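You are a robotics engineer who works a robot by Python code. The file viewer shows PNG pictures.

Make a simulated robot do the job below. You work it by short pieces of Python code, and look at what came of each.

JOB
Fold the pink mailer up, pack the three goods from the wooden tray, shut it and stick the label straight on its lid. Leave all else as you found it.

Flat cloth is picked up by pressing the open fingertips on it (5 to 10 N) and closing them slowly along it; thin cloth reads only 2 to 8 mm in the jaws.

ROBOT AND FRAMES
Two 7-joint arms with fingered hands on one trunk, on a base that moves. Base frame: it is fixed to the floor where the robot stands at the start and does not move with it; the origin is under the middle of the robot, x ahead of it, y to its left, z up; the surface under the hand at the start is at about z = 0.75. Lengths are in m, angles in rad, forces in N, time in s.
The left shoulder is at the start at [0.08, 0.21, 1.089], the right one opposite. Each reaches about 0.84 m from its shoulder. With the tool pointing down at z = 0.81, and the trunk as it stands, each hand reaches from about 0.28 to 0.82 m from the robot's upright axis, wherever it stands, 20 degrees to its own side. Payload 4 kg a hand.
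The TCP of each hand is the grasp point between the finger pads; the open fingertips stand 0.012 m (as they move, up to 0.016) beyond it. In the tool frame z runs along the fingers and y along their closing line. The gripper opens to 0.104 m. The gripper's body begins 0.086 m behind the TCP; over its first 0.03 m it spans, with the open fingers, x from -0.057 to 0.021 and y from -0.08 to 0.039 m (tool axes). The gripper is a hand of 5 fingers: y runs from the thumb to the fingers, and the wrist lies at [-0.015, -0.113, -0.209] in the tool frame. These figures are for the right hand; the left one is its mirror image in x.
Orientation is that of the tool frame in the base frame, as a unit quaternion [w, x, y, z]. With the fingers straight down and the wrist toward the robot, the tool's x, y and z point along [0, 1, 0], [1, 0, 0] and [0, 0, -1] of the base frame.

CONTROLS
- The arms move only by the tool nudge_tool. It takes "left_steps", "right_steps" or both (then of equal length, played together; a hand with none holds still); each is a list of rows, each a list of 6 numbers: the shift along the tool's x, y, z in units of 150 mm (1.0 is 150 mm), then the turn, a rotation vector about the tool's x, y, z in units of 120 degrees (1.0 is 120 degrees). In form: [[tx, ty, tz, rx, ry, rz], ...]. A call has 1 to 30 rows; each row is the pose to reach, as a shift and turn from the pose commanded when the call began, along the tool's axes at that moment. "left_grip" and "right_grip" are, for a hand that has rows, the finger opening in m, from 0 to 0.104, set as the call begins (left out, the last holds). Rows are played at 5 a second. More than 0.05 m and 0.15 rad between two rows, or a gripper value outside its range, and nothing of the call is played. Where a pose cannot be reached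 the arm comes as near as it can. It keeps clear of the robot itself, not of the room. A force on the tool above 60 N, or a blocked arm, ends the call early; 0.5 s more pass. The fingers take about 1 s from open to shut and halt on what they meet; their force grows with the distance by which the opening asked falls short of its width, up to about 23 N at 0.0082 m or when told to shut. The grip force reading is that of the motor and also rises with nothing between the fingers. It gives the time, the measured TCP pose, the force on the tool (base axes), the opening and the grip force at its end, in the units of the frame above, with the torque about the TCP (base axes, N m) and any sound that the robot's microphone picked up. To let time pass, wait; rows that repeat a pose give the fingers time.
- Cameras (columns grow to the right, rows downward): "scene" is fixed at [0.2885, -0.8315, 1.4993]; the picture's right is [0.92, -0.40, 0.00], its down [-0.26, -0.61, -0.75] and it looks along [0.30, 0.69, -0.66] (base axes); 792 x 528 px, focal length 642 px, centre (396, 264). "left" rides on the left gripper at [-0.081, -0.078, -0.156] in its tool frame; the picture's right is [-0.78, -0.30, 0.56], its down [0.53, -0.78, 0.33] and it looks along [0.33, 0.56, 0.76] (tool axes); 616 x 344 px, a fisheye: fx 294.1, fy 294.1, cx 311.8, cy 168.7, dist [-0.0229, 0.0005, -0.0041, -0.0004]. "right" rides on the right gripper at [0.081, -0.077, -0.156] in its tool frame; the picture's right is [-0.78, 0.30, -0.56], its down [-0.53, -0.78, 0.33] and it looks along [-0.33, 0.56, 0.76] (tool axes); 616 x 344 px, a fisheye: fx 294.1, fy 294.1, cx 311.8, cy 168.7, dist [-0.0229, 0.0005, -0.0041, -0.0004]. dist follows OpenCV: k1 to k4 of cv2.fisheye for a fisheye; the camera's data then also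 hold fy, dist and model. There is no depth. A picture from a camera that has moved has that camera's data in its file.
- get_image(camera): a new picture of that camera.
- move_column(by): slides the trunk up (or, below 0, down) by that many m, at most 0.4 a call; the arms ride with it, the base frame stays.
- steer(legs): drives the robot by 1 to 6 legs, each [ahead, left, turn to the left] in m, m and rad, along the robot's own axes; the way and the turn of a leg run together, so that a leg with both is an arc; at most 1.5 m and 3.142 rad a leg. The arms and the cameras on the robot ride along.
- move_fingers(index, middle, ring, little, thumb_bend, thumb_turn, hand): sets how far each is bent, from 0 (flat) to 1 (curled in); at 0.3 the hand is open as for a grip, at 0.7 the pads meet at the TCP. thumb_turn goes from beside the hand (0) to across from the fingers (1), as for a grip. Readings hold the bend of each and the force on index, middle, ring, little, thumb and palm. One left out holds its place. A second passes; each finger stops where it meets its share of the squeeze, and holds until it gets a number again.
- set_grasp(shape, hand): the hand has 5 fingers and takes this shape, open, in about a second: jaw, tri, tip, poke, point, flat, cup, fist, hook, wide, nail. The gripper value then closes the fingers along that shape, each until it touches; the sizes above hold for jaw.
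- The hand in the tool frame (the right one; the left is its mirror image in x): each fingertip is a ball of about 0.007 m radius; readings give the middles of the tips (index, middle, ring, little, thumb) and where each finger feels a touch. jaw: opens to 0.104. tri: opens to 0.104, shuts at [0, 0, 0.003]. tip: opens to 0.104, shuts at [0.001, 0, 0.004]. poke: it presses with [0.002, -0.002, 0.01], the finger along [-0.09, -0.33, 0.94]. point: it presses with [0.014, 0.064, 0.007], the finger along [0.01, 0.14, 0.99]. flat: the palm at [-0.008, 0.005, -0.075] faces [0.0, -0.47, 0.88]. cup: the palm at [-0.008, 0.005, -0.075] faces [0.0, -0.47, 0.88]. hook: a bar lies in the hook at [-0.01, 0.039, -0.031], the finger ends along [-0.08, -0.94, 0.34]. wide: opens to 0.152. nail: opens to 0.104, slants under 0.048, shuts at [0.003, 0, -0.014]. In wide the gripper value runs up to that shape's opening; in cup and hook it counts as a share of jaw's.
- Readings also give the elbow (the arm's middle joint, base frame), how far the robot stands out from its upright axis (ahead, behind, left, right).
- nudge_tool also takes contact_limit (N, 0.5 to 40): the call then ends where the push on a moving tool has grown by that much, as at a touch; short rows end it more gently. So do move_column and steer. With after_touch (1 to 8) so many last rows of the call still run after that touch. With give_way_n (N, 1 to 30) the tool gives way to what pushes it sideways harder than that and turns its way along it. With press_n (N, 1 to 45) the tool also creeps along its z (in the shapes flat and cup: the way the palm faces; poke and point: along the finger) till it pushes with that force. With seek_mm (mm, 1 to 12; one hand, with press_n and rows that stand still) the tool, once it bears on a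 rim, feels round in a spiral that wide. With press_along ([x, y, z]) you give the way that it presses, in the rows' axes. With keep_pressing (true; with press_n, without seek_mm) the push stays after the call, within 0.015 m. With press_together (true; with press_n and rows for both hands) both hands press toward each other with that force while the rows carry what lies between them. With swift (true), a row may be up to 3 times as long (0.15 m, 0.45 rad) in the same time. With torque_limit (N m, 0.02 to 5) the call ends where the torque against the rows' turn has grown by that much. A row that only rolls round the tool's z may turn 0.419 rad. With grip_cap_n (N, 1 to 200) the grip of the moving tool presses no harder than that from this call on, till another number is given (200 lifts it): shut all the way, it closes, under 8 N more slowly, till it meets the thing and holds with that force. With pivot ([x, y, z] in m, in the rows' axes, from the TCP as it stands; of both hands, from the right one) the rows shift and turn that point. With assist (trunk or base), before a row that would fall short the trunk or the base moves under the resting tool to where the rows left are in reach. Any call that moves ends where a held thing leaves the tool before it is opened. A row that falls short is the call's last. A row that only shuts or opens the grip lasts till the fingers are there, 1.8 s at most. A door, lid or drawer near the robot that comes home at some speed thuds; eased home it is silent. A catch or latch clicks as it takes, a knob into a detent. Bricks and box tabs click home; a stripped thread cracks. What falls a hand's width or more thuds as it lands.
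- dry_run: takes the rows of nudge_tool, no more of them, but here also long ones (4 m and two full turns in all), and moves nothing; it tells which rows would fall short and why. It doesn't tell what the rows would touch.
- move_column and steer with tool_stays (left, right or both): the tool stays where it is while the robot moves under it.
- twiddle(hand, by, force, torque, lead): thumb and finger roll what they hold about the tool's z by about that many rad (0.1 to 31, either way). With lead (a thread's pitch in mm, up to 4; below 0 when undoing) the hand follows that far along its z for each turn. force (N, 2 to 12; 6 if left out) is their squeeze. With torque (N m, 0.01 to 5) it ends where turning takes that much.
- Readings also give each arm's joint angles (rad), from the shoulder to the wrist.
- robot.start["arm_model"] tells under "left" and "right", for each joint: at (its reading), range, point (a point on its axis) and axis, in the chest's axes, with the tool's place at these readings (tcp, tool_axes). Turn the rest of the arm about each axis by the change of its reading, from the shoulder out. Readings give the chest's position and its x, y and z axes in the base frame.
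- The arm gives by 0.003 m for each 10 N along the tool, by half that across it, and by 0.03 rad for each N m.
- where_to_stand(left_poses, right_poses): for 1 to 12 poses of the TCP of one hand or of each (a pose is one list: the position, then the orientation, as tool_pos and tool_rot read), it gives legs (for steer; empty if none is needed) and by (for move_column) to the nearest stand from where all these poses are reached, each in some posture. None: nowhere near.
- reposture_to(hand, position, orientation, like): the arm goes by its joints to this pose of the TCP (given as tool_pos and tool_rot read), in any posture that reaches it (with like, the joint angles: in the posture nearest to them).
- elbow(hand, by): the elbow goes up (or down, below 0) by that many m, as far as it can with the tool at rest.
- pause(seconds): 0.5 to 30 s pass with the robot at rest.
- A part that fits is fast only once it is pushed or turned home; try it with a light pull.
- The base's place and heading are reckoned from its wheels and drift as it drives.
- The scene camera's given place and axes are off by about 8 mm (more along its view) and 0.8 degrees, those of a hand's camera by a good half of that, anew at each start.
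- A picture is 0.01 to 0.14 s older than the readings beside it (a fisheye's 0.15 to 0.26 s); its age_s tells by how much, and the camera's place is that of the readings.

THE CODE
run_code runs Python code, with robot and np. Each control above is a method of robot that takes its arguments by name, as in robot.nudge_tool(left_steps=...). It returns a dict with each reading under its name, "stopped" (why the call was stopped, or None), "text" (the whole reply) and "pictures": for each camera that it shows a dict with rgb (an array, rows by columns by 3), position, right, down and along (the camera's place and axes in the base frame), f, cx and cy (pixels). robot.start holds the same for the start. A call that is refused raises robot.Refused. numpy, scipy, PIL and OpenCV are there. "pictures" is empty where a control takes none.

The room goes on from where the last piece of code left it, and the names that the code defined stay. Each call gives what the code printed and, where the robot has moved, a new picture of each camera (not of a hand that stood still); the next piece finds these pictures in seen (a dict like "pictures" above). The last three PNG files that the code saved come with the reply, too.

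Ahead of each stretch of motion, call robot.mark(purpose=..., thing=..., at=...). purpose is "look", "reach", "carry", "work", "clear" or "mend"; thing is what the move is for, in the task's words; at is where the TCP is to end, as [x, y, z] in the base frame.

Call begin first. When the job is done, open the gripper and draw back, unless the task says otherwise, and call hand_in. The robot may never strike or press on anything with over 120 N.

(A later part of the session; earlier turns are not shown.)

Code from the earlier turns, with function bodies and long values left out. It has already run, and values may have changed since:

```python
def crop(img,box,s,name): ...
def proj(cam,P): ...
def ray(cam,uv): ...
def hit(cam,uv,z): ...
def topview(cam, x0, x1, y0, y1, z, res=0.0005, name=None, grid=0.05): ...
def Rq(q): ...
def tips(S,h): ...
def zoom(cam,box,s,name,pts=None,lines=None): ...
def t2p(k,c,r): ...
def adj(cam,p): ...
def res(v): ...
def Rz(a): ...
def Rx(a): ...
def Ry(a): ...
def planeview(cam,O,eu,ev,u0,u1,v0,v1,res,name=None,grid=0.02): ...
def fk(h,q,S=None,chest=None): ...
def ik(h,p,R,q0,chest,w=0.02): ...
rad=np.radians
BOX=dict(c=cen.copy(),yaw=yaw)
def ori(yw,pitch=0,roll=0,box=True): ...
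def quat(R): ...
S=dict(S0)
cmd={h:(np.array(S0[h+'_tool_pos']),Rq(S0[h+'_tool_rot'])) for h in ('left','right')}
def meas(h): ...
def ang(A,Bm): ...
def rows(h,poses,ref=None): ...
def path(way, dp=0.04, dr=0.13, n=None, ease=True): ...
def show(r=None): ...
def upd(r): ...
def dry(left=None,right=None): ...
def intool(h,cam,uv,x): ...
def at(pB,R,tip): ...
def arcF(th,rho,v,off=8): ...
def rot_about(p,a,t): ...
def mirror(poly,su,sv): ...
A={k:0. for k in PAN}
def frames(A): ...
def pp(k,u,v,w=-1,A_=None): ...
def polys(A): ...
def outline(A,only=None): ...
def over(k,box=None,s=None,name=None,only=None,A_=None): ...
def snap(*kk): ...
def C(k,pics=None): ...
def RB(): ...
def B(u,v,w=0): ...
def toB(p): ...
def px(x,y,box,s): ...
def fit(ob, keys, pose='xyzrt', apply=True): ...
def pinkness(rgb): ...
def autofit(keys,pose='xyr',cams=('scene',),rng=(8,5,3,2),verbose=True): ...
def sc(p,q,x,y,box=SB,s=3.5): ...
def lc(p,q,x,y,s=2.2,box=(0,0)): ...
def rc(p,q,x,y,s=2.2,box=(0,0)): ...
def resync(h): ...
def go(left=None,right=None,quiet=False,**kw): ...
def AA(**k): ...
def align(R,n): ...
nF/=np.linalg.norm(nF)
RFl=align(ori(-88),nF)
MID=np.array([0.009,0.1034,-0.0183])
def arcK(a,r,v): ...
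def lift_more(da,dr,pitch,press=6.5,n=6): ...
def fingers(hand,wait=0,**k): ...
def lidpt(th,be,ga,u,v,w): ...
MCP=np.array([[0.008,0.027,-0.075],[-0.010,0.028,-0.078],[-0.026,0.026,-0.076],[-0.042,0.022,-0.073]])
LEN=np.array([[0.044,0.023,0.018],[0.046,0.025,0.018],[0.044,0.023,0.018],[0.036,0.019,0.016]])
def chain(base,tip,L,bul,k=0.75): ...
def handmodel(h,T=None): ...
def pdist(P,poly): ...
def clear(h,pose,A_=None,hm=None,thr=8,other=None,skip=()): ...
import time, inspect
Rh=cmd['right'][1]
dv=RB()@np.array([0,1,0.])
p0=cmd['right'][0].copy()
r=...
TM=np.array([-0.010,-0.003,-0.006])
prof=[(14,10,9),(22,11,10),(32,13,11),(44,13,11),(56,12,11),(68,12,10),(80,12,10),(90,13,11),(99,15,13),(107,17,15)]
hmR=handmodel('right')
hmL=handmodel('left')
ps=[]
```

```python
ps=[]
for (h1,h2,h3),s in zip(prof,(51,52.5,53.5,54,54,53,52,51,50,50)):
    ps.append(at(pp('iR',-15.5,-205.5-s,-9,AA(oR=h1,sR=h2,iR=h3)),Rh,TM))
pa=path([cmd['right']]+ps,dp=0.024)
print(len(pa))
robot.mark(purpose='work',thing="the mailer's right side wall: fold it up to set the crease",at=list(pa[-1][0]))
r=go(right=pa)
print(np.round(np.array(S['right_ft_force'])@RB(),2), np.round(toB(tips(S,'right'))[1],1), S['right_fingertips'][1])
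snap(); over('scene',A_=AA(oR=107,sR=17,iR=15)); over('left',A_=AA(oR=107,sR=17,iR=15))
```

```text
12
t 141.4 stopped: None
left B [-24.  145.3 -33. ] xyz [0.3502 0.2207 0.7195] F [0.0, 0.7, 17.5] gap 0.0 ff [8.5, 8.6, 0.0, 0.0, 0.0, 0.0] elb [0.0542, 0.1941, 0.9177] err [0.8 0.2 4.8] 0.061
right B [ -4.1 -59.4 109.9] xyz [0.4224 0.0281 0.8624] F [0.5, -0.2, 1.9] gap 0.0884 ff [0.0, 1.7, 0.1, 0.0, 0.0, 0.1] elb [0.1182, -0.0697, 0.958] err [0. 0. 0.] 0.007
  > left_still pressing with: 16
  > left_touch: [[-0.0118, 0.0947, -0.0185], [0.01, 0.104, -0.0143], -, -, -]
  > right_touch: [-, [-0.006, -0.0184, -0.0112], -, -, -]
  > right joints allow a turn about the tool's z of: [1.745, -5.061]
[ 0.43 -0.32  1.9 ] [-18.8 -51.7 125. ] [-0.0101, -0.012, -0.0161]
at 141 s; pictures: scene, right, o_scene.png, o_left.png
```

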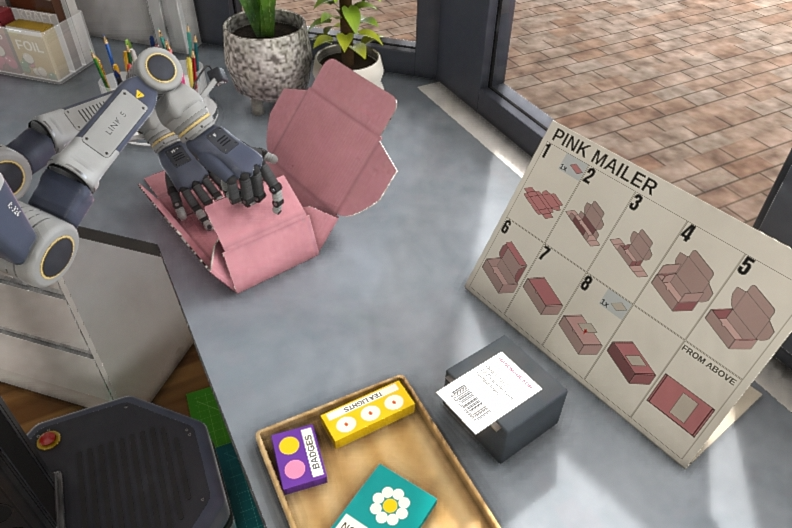

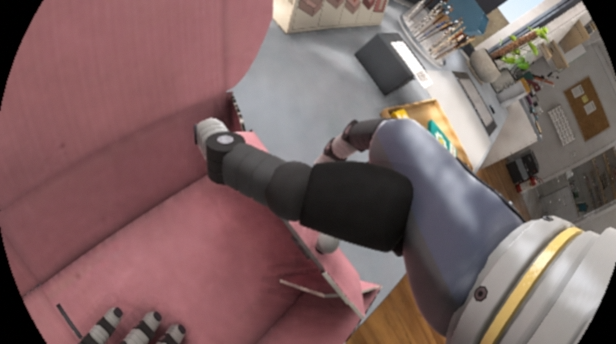

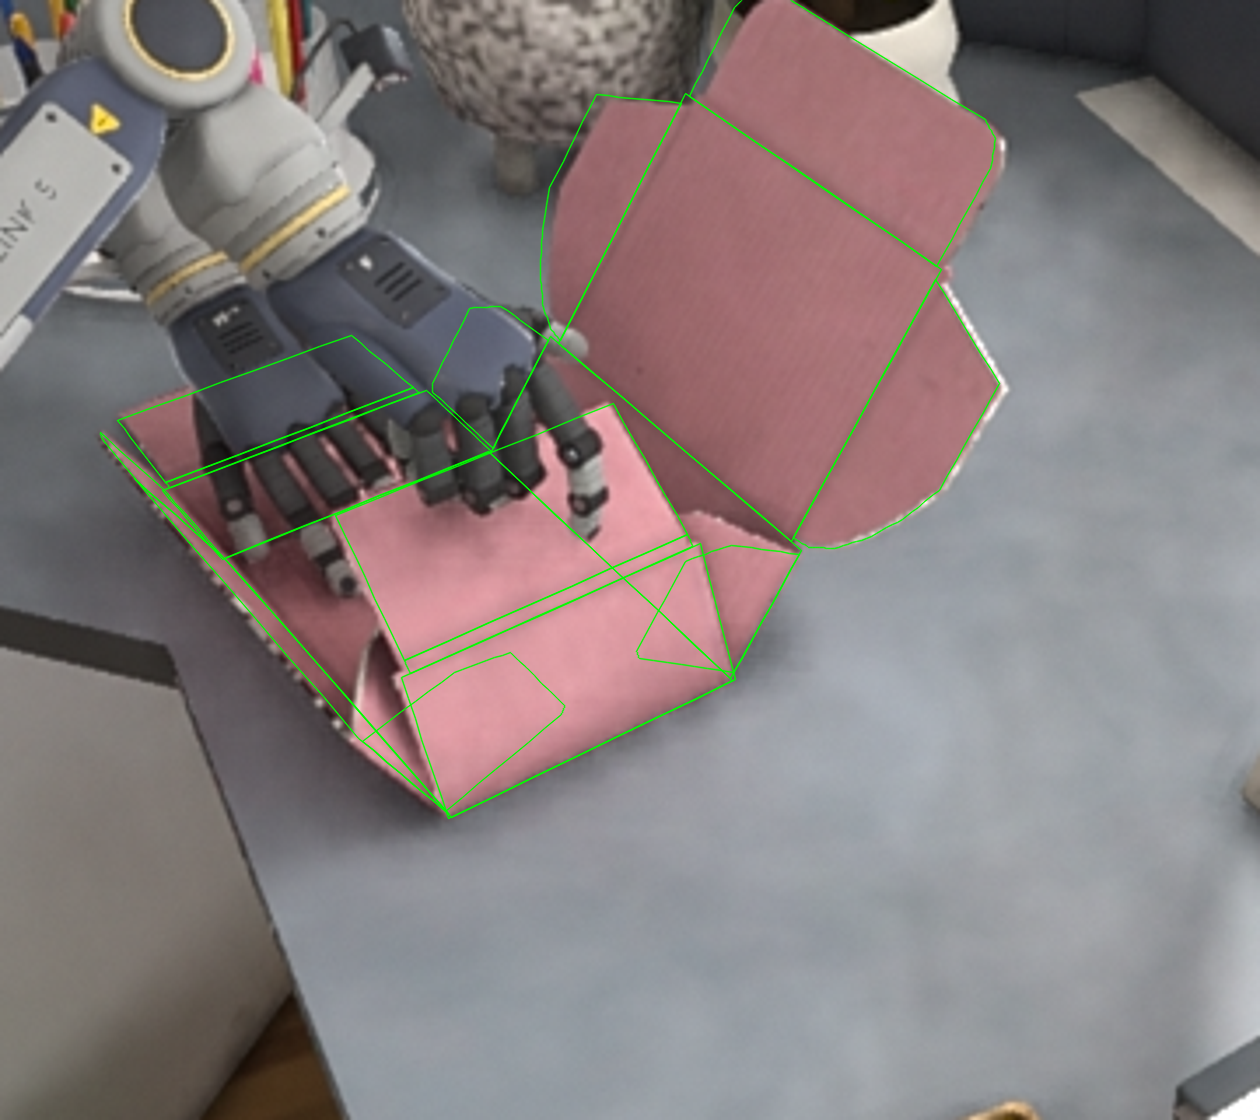

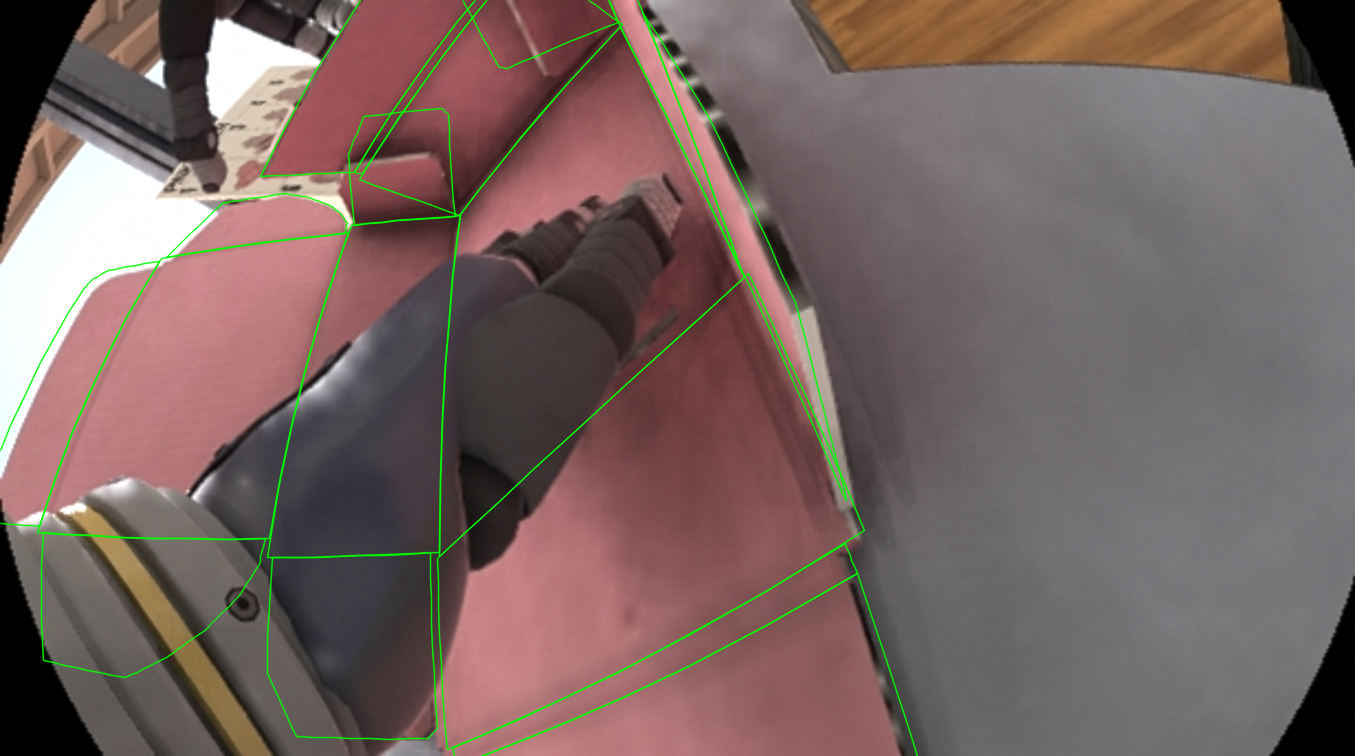

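```python
way=[cmd['right'],(B(-4,-82,140),Rh),(B(-4,-90,172),ori(-55,3)),(B(-4,-75,186),ori(-15,0))]
pa=path(way,dp=0.03)
print(len(pa)); dry(right=pa)
robot.mark(purpose='clear',thing="the mailer's right side wall",at=list(pa[-1][0]))
r=go(right=pa)
snap(); over('scene',A_=AA(oR=46,sR=0,iR=0))
```

```text
10
every row is in reach
right fingertips at the last pose, as now bent (base frame): [[0.473, 0.014, 0.937], [0.416, 0.001, 0.951], [0.418, -0.014, 0.992], [0.417, -0.025, 0.999], [0.419, 0.094, 0.974]]
t 144.0 stopped: None
left B [-24.7 146.7 -32.2] xyz [0.3492 0.2219 0.7203] F [-0.1, 2.5, 17.3] gap 0.0 ff [5.6, 11.6, 0.0, 0.0, 0.0, 0.0] elb [0.0521, 0.1948, 0.9188] err [-0.2  1.4  5.6] 0.064
right B [ -5.9 -77.  183.7] xyz [0.4252 0.0107 0.9362] F [-0.3, -0.1, -0.1] gap 0.0855 ff [0.0, 0.1, 0.1, 0.0, 0.0, 0.0] elb [0.119, -0.1068, 0.9428] err [0. 0. 0.] 0.006
  > left_still pressing with: 16
  > left_touch: [[-0.0121, 0.0962, -0.0202], [0.0104, 0.1068, -0.0154], -, -, -]
  > right joints allow a turn about the tool's z of: [2.793, -4.189]
at 144 s; pictures: scene, right, o_scene.png
```

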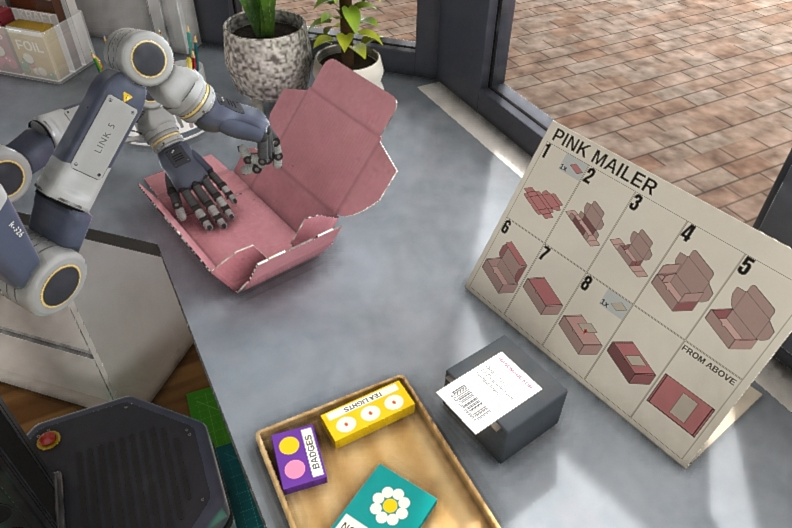

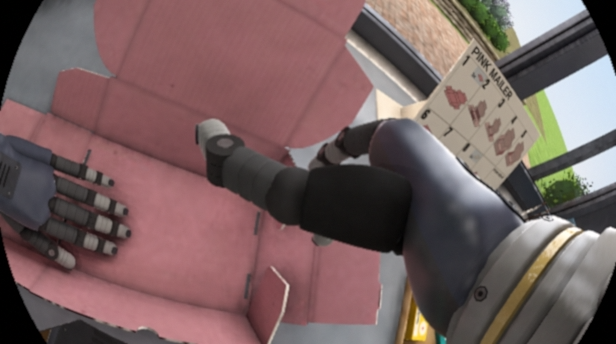

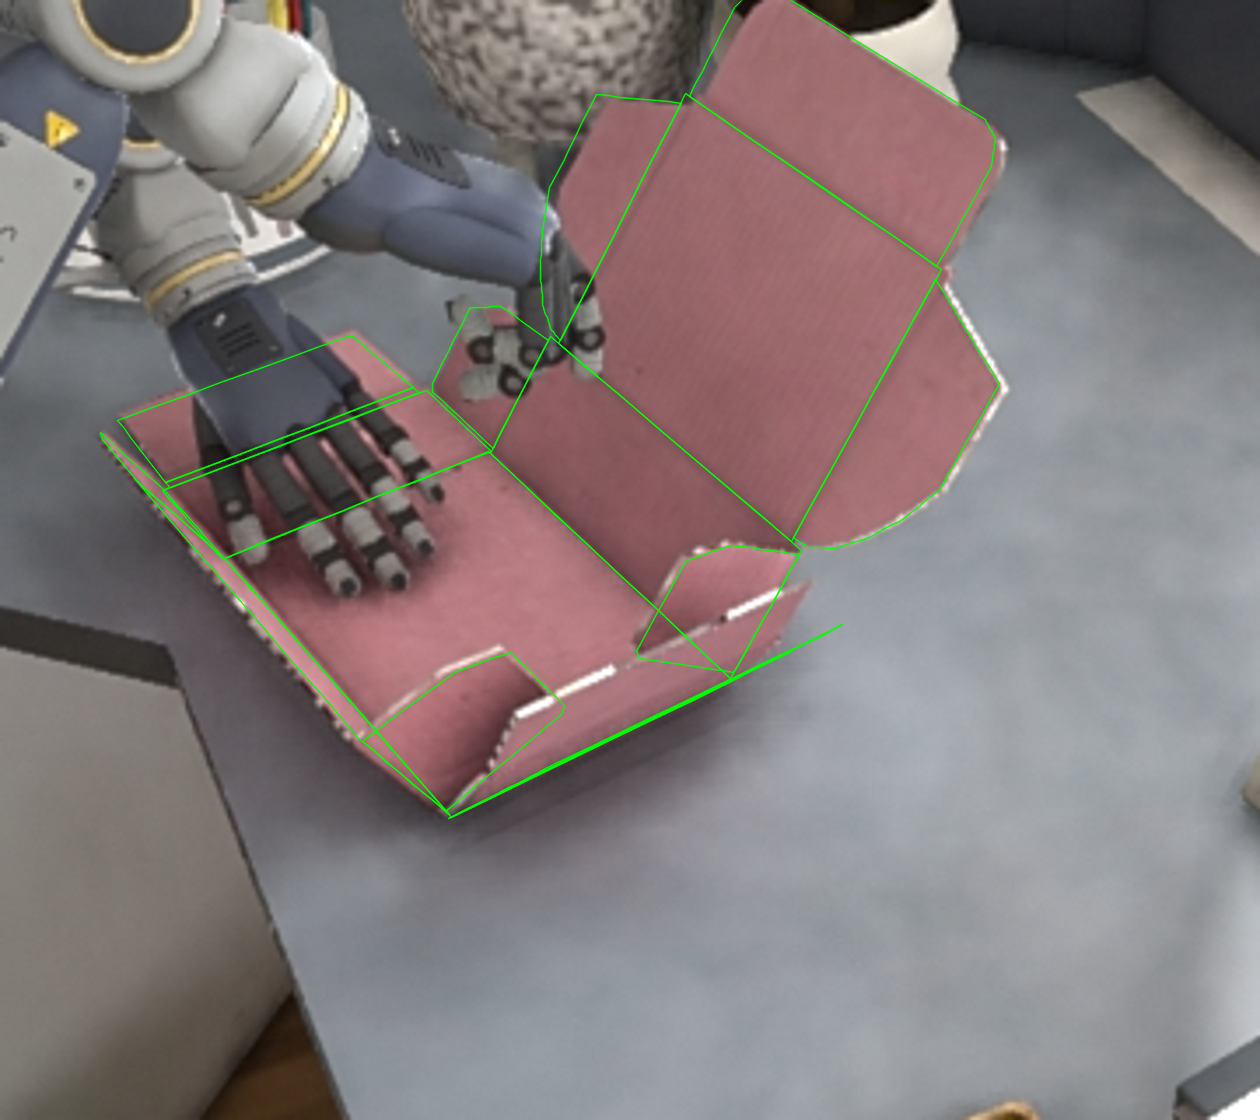

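```python
A.update(oR=53,sR=2,iR=2,eFR=90,eKR=87)
over('scene',box=(200,190,360,310),s=8,only=['oR','sR','iR','eFR','eKR','F']); over('right')
```

```text
at 144 s; pictures: o_scene.png, o_right.png
```

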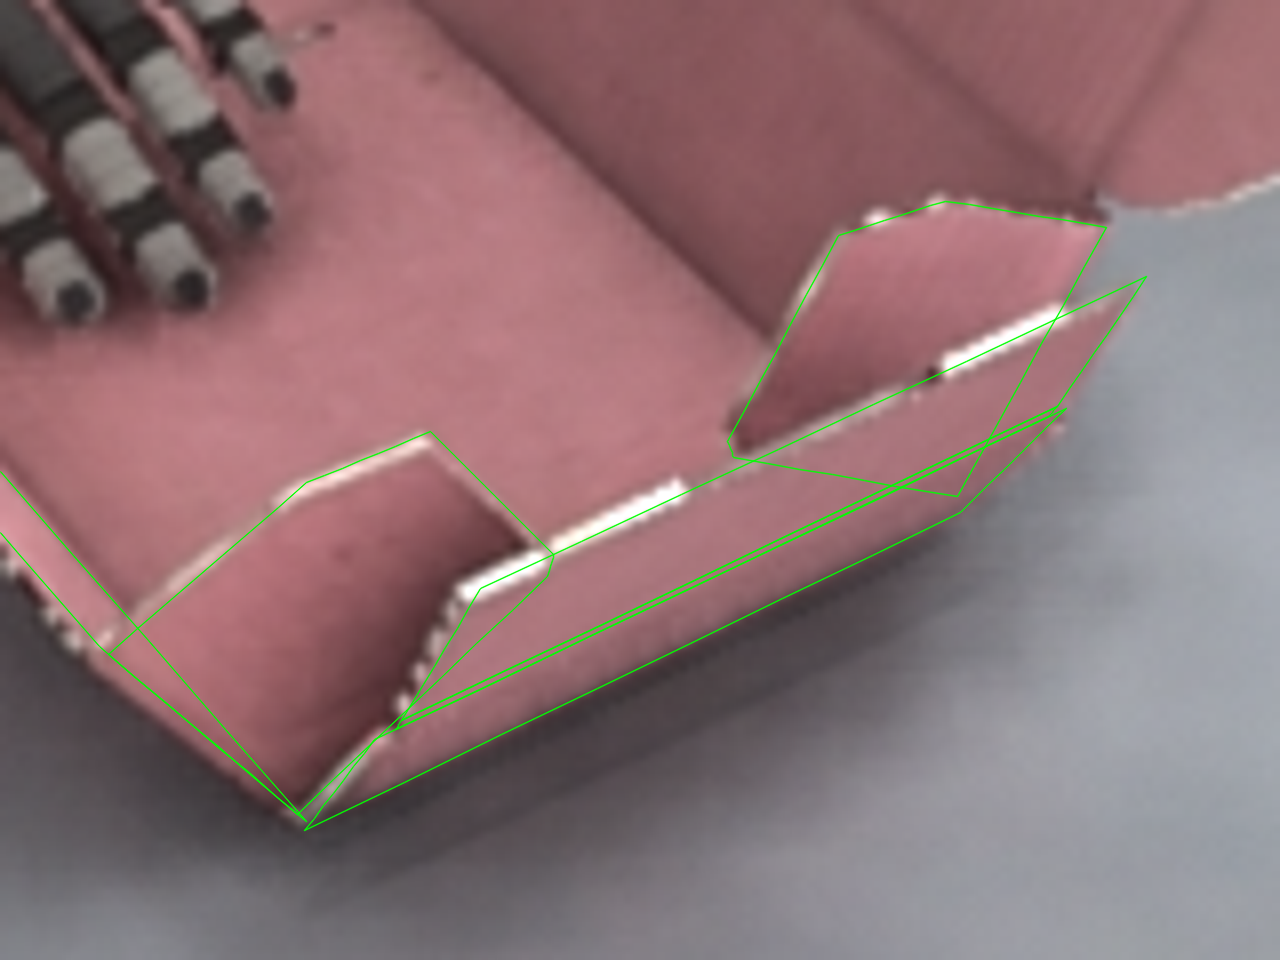

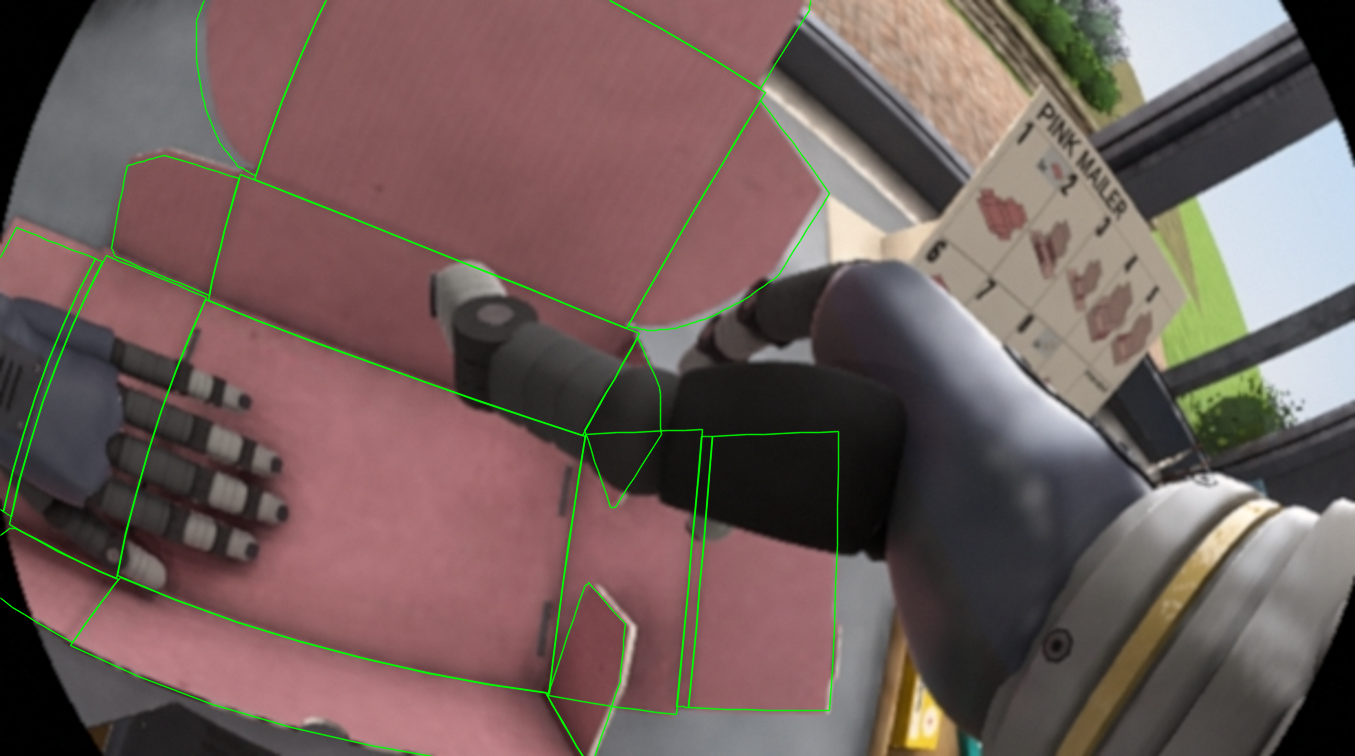

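```python
A.update(oR=52,sR=2,iR=2,eFR=88,eKR=87)
import types
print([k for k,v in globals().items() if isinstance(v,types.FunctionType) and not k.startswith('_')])
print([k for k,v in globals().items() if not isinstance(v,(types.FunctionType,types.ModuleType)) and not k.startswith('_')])
print(MCP,LEN)
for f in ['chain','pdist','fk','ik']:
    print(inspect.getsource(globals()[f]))
print(np.round(RB().T@RFl,3),nF,MID)
print(S['stands out'],S['chest position'],S['left_joint angles'],S['right_joint angles'])
print([ (j['range']) for j in robot.start['arm_model']['left']['joints']] if 'joints' in robot.start['arm_model']['left'] else robot.start['arm_model']['left'])
```

```text
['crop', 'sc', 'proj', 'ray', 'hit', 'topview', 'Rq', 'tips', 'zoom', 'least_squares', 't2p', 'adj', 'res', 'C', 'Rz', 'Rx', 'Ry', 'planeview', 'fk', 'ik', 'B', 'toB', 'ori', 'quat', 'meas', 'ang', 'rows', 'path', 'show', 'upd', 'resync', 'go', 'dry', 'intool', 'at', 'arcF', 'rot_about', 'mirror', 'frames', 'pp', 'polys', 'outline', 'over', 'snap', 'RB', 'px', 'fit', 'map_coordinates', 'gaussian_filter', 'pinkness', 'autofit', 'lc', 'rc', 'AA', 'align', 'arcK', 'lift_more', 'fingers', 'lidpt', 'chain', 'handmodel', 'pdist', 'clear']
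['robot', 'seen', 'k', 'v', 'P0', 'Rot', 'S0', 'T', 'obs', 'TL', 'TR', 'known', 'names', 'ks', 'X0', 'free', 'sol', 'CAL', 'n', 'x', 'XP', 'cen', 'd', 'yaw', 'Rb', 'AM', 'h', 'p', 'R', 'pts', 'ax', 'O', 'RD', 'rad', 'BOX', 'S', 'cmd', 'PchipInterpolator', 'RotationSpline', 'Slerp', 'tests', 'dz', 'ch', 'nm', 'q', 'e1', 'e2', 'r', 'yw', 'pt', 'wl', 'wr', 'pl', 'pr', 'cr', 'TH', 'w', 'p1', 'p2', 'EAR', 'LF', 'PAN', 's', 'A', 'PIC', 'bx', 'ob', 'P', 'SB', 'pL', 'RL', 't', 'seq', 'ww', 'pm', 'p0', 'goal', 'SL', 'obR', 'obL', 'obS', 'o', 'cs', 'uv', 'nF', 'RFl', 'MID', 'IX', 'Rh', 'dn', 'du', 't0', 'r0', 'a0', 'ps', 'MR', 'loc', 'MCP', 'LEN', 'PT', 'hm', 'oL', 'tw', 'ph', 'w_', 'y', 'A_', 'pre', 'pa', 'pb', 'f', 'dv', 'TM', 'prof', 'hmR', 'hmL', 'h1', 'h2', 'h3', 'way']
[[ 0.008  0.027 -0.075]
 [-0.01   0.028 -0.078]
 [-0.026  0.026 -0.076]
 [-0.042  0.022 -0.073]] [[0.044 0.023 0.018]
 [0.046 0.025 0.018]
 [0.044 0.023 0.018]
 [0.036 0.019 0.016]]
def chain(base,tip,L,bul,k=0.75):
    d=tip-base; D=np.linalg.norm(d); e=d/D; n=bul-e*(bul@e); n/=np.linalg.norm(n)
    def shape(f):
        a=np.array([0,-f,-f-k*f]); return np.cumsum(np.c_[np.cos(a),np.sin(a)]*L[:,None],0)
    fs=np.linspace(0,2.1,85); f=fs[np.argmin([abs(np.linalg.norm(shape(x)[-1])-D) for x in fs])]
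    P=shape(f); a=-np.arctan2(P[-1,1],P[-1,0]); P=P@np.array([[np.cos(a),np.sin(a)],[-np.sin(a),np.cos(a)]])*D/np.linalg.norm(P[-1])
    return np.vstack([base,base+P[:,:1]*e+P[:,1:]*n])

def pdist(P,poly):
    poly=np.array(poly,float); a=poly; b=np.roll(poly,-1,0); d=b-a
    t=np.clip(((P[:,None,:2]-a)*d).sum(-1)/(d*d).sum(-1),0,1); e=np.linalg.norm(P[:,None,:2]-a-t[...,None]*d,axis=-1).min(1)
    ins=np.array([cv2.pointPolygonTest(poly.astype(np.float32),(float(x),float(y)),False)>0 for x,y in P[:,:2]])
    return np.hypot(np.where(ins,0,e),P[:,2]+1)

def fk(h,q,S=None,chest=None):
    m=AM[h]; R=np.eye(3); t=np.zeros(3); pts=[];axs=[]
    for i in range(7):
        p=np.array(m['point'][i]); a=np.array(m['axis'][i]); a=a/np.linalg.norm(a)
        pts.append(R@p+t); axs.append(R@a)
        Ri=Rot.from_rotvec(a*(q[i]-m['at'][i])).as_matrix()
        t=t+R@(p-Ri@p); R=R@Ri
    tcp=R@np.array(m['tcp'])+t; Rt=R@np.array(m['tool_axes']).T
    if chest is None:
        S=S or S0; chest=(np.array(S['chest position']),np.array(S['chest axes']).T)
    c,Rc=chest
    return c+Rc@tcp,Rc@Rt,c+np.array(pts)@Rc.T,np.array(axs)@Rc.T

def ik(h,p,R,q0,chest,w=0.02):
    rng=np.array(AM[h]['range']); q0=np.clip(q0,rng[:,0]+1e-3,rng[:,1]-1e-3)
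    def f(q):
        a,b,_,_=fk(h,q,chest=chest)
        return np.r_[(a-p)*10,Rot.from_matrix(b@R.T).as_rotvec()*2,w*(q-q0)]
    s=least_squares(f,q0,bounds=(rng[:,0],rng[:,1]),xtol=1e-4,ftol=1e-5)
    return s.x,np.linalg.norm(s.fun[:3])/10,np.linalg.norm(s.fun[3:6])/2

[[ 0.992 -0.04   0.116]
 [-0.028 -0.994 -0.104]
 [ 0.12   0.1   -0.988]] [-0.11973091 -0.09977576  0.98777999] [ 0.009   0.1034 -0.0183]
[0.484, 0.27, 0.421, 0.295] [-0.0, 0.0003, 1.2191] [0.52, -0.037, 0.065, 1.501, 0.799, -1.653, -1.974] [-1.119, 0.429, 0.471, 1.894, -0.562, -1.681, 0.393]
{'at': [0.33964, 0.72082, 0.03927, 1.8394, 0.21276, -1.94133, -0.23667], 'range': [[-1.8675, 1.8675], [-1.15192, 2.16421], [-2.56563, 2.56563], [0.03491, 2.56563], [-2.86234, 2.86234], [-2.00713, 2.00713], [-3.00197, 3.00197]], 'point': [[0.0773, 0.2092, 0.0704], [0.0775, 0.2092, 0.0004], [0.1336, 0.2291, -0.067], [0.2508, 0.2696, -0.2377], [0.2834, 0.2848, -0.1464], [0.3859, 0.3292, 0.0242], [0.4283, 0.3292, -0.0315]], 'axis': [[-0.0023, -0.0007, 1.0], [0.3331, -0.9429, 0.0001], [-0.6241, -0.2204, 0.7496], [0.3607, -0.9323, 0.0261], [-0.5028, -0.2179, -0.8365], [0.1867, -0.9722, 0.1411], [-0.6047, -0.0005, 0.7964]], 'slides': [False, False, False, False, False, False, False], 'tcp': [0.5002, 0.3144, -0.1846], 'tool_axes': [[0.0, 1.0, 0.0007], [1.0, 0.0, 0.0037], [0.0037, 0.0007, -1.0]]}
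at 144 s; pictures: none, as the robot has not moved
```

```python
chest=(np.array(S['chest position']),np.array(S['chest axes']).T)
BOX0={k:(v.copy() if hasattr(v,'copy') else v) for k,v in BOX.items()}
def setbox(c,yw): BOX['c']=np.array([c[0],c[1],0.7525]); BOX['yaw']=rad(yw)
def tst(h,poses,q0=None,names=None):
    q=np.array(q0 if q0 is not None else S[h+'_joint angles'])
    for i,(p,R) in enumerate(poses):
        q,e1,e2=ik(h,p,R,q,chest); pts=fk(h,q,chest=chest)[2]
        print(h,names[i] if names else i,np.round(p,3),'err %.4f %.3f'%(e1,e2),np.round(q,2),'elb',np.round(pts[3],2),'wr',np.round(pts[5],2))
    return q
for c,yw in (((0.45,-0.02),0),((0.45,-0.02),10),((0.43,0.0),0)):
    setbox(c,yw); print(c,yw)
    tst('right',[(B(-81,-38,55),ori(0,-13)),(B(-40,-200,150),ori(45,0)),(B(-12,-285,105),ori(90,15)),(B(-12,-160,130),ori(90,10)),(B(-12,-97,70),ori(90,5)),(B(-12,-117,20),ori(90,0))])
    tst('left',[(B(-20,161,12),ori(-90,28)),(B(-20,161,12),ori(-75,28)),(B(12,285,105),ori(-90,15)),(B(12,117,20),ori(-90,0))])
BOX.update(BOX0)
```

```text
(0.45, -0.02) 0
right 0 [ 0.369 -0.058  0.808] err 0.0000 0.000 [-1.07  0.04  0.54  1.88 -0.22 -1.54  0.49] elb [ 0.07 -0.21  0.92] wr [ 0.31 -0.07  1.04]
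right 1 [ 0.41  -0.22   0.902] err 0.0000 0.000 [-0.3   0.3   0.77  1.96  0.43 -1.92 -1.05] elb [ 0.14 -0.18  0.93] wr [ 0.34 -0.31  1.11]
right 2 [ 0.438 -0.305  0.857] err 0.0001 0.000 [ 0.84  0.67 -0.44  1.08  1.16 -2.01 -1.76] elb [ 0.19 -0.34  0.97] wr [ 0.45 -0.47  1.03]
right 3 [ 0.438 -0.18   0.882] err 0.0000 0.000 [ 0.65  0.52 -0.5   1.46  1.13 -1.89 -1.4 ] elb [ 0.18 -0.3   0.95] wr [ 0.45 -0.33  1.07]
right 4 [ 0.438 -0.117  0.822] err 0.0000 0.000 [ 0.53  0.42 -0.6   1.43  0.97 -1.68 -1.37] elb [ 0.17 -0.27  0.94] wr [ 0.45 -0.25  1.02]
right 5 [ 0.438 -0.137  0.772] err 0.0000 0.000 [ 0.55  0.39 -0.63  1.34  0.87 -1.6  -1.47] elb [ 0.16 -0.27  0.94] wr [ 0.45 -0.25  0.98]
left 0 [0.43  0.141 0.764] err 0.0000 0.000 [ 0.32  0.37  0.03  1.01  1.05 -1.8  -1.9 ] elb [0.16 0.24 0.93] wr [0.44 0.34 0.9 ]
left 1 [0.43  0.141 0.764] err 0.0000 0.000 [ 0.32  0.2   0.08  1.22  1.1  -1.63 -1.76] elb [0.12 0.22 0.92] wr [0.39 0.34 0.9 ]
left 2 [0.462 0.265 0.857] err 0.0000 0.000 [ 0.6   0.64 -0.18  1.08  1.01 -2.01 -1.73] elb [0.21 0.31 0.97] wr [0.48 0.43 1.03]
left 3 [0.462 0.097 0.772] err 0.0000 0.000 [ 0.25  0.43 -0.37  1.24  0.79 -1.57 -1.44] elb [0.18 0.24 0.94] wr [0.48 0.21 0.98]
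(0.45, -0.02) 10
right 0 [ 0.377 -0.071  0.808] err 0.0000 0.000 [-1.01  0.03  0.58  1.88 -0.12 -1.5   0.24] elb [ 0.06 -0.21  0.92] wr [ 0.32 -0.1   1.04]
right 1 [ 0.445 -0.224  0.902] err 0.0000 0.000 [-0.17  0.46  0.67  1.76  0.39 -1.99 -1.23] elb [ 0.19 -0.18  0.94] wr [ 0.39 -0.33  1.11]
right 2 [ 0.488 -0.303  0.857] err 0.0001 0.001 [ 0.63  0.89 -0.35  0.69  1.08 -2.01 -1.97] elb [ 0.25 -0.35  1.02] wr [ 0.53 -0.46  1.03]
right 3 [ 0.466 -0.18   0.882] err 0.0000 0.000 [ 0.48  0.66 -0.37  1.22  1.09 -1.97 -1.57] elb [ 0.22 -0.29  0.97] wr [ 0.51 -0.32  1.07]
right 4 [ 0.455 -0.118  0.822] err 0.0000 0.000 [ 0.37  0.53 -0.45  1.26  0.97 -1.77 -1.54] elb [ 0.2  -0.27  0.95] wr [ 0.49 -0.24  1.02]
right 5 [ 0.458 -0.137  0.772] err 0.0000 0.000 [ 0.39  0.51 -0.49  1.16  0.88 -1.68 -1.64] elb [ 0.2  -0.27  0.95] wr [ 0.49 -0.25  0.98]
left 0 [0.402 0.135 0.764] err 0.0000 0.000 [ 0.38  0.16  0.01  1.26  1.1  -1.7  -1.8 ] elb [0.1  0.22 0.92] wr [0.38 0.33 0.9 ]
left 1 [0.402 0.135 0.764] err 0.0000 0.000 [ 0.39 -0.01  0.02  1.43  1.14 -1.49 -1.69] elb [0.06 0.2  0.92] wr [0.33 0.32 0.9 ]
left 2 [0.412 0.263 0.857] err 0.0000 0.000 [ 0.73  0.42 -0.19  1.41  1.03 -2.01 -1.59] elb [0.15 0.28 0.94] wr [0.4  0.43 1.03]
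left 3 [0.442 0.097 0.772] err 0.0000 0.000 [ 0.34  0.3  -0.44  1.41  0.75 -1.51 -1.29] elb [0.14 0.24 0.93] wr [0.44 0.21 0.98]
(0.43, 0.0) 0
right 0 [ 0.349 -0.038  0.808] err 0.0000 0.000 [-1.12  0.01  0.48  1.89 -0.25 -1.56  0.6 ] elb [ 0.06 -0.22  0.92] wr [ 0.29 -0.05  1.04]
right 1 [ 0.39  -0.2    0.902] err 0.0000 0.000 [-0.42  0.2   0.81  2.05  0.47 -1.89 -0.97] elb [ 0.12 -0.18  0.92] wr [ 0.32 -0.29  1.11]
right 2 [ 0.418 -0.285  0.857] err 0.0001 0.000 [ 0.9   0.58 -0.5   1.22  1.19 -2.01 -1.69] elb [ 0.16 -0.33  0.96] wr [ 0.43 -0.45  1.03]
right 3 [ 0.418 -0.16   0.882] err 0.0000 0.000 [ 0.7   0.46 -0.59  1.56  1.13 -1.87 -1.34] elb [ 0.16 -0.29  0.94] wr [ 0.43 -0.31  1.07]
right 4 [ 0.418 -0.097  0.822] err 0.0000 0.000 [ 0.58  0.36 -0.69  1.52  0.96 -1.65 -1.32] elb [ 0.15 -0.27  0.93] wr [ 0.43 -0.23  1.02]
right 5 [ 0.418 -0.117  0.772] err 0.0000 0.000 [ 0.6   0.33 -0.72  1.42  0.86 -1.59 -1.42] elb [ 0.14 -0.27  0.93] wr [ 0.43 -0.23  0.98]
left 0 [0.41  0.161 0.764] err 0.0000 0.000 [ 0.38  0.33  0.03  1.06  1.03 -1.86 -1.92] elb [0.15 0.24 0.93] wr [0.42 0.36 0.9 ]
left 1 [0.41  0.161 0.764] err 0.0000 0.000 [ 0.39  0.17  0.08  1.26  1.09 -1.7  -1.8 ] elb [0.11 0.22 0.92] wr [0.37 0.36 0.9 ]
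left 2 [0.442 0.285 0.857] err 0.0000 0.000 [ 0.77  0.63 -0.37  1.12  1.12 -2.01 -1.73] elb [0.19 0.33 0.97] wr [0.46 0.45 1.03]
left 3 [0.442 0.117 0.772] err 0.0000 0.000 [ 0.46  0.39 -0.57  1.33  0.85 -1.59 -1.44] elb [0.16 0.26 0.94] wr [0.46 0.23 0.98]
at 144 s; pictures: none, as the robot has not moved
```

```python
Rp=ori(0,3); pP=B(-90.6,-34,53.8)
robot.mark(purpose='reach',thing="the mailer's front wall",at=list(pP))
r=upd(robot.set_grasp(shape='jaw',hand='right')); print(S['clock'],S['right_bend'],S['right_fingertips'])
def jawT(g):
    # approximate jaw fingertips at opening g
    o=np.array([[0.006,0.059,0.003],[-0.011,0.059,0.004],[-0.028,0.06,0],[-0.043,0.057,-0.019],[0,-0.06,0.002]])
    c=np.array([[0.006,0.007,0.004],[-0.011,0.007,0.004],[-0.027,0.008,0],[-0.042,0.01,-0.012],[0,-0.008,0.003]])
    return c+(o-c)*g/0.104
way=[cmd['right'],(B(-70,-48,140),ori(-4,2)),(B(-94,-34,95),Rp),(pP,Rp)]
pa=path(way,dp=0.03)
hm=handmodel('right',jawT(0.07)); hmL=handmodel('left')
for q in pa: print(np.round(toB(q[0])),clear('right',q,hm=hm,other=(hmL,meas('left'))))
dry(right=pa)
```

```text
144.9 [0.31, 0.35, 0.33, 0.42, 0.35, 0.94] [[0.0057, 0.0577, 0.003], [-0.0119, 0.0526, 0.0049], [-0.0278, 0.0555, 0.0018], [-0.0439, 0.0456, -0.0145], [0.0071, -0.0591, 0.0023]]
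[-16. -73. 180.] 
[-36. -64. 169.] 
[-57. -55. 154.] 
[-73. -46. 136.] 
[-89. -37. 113.] 
[-94. -34.  88.] 
[-93. -34.  65.] 
[-91. -34.  54.] 
every row is in reach
right fingertips at the last pose, as now bent (base frame): [[0.388, 0.051, 0.807], [0.391, 0.034, 0.806], [0.398, 0.019, 0.81], [0.397, 0.003, 0.829], [0.275, 0.015, 0.802]]
at 145 s; pictures: scene, right
```

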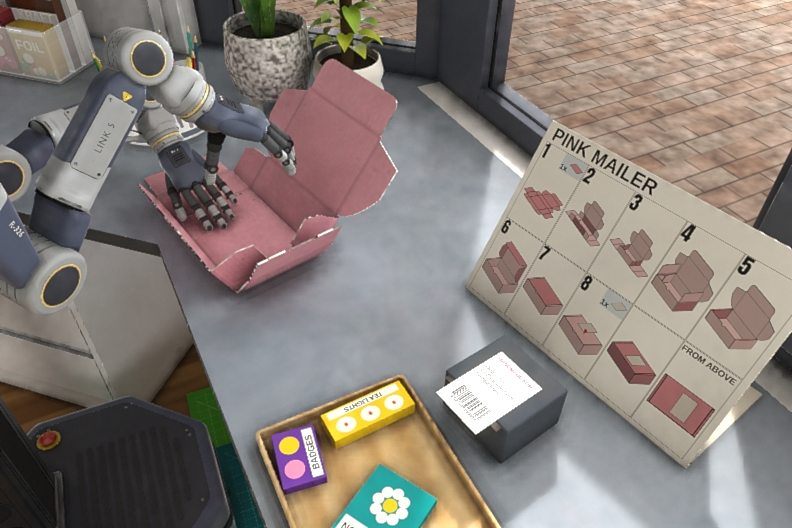

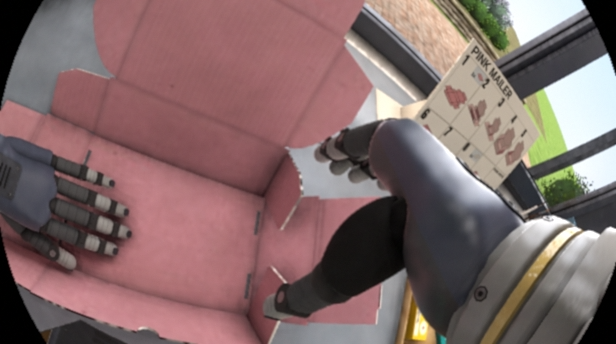

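```python
r=go(right=pa,right_grip=0.066,quiet=True); print(r['stopped'],S['right_ft_force'],S['right_finger forces'],np.round(toB(tips(S,'right')),1))
if not r['stopped'] and max(S['right_finger forces'])<0.5:
    robot.mark(purpose='work',thing="the mailer's front wall: pinch it",at=list(pP))
    r=go(right=[cmd['right']],right_grip=0.0)
    print(S['right_fingertips'],S['right_bend'],np.round(toB(tips(S,'right')),1))
snap(); over('scene',A_=AA(F=78)); over('left',A_=AA(F=78))
```

```text
None [-0.3, -0.1, 0.0] [0.0, 0.0, 0.0, 0.0, 0.0, 0.0] [[ -51.5  -27.5   52. ]
 [ -50.8  -43.6   52.2]
 [ -50.9  -60.8   55.9]
 [ -49.3  -75.5   68.9]
 [-132.7  -33.    49.6]]
t 150.2 stopped: None
left B [-23.6 145.7 -32.7] xyz [0.3505 0.2212 0.7198] F [1.4, 2.1, 14.5] gap 0.0002 ff [1.1, 12.8, 0.2, 0.0, 0.2, 0.0] elb [0.0548, 0.1925, 0.9197] err [1.1 0.7 5.1] 0.059
right B [-91.4 -33.5  54. ] xyz [0.3314 0.0306 0.8065] F [-0.2, 0.5, -0.1] gap 0.0034 ff [6.3, 3.7, 3.9, 0.0, 13.7, 0.0] elb [0.0612, -0.2564, 0.921] err [-0.9  0.3  0.2] 0.005
  > left_mean force: [0.94, 1.88, 16.12]
  > left_still pressing with: 16
  > left_touch: [[-0.0126, 0.0972, -0.0208], [0.0097, 0.1062, -0.0162], -, -, -]
  > right_mean force: [0.01, 0.12, 0.08]
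  > right_touch: [[0.0058, -0.0007, 0.0034], [-0.0106, -0.0013, 0.0043], [-0.0278, -0.0012, 0.0017], -, [-0.0002, -0.003, 0.0003]]
  > right joints allow a turn about the tool's z of: [3.142, -2.094]
[[0.0046, 0.0044, 0.0028], [-0.0106, 0.0031, 0.0029], [-0.0281, 0.0026, 0.0009], [-0.0431, 0.003, -0.0119], [0.0002, -0.0087, 0.0018]] [0.71, 0.71, 0.71, 0.71, 0.67, 1.0] [[ -86.8  -28.9   51.4]
 [ -88.1  -44.1   51.3]
 [ -88.8  -61.6   53.4]
 [ -89.   -76.5   66.3]
 [-100.   -33.3   51.7]]
at 150 s; pictures: scene, right, o_scene.png, o_left.png
```

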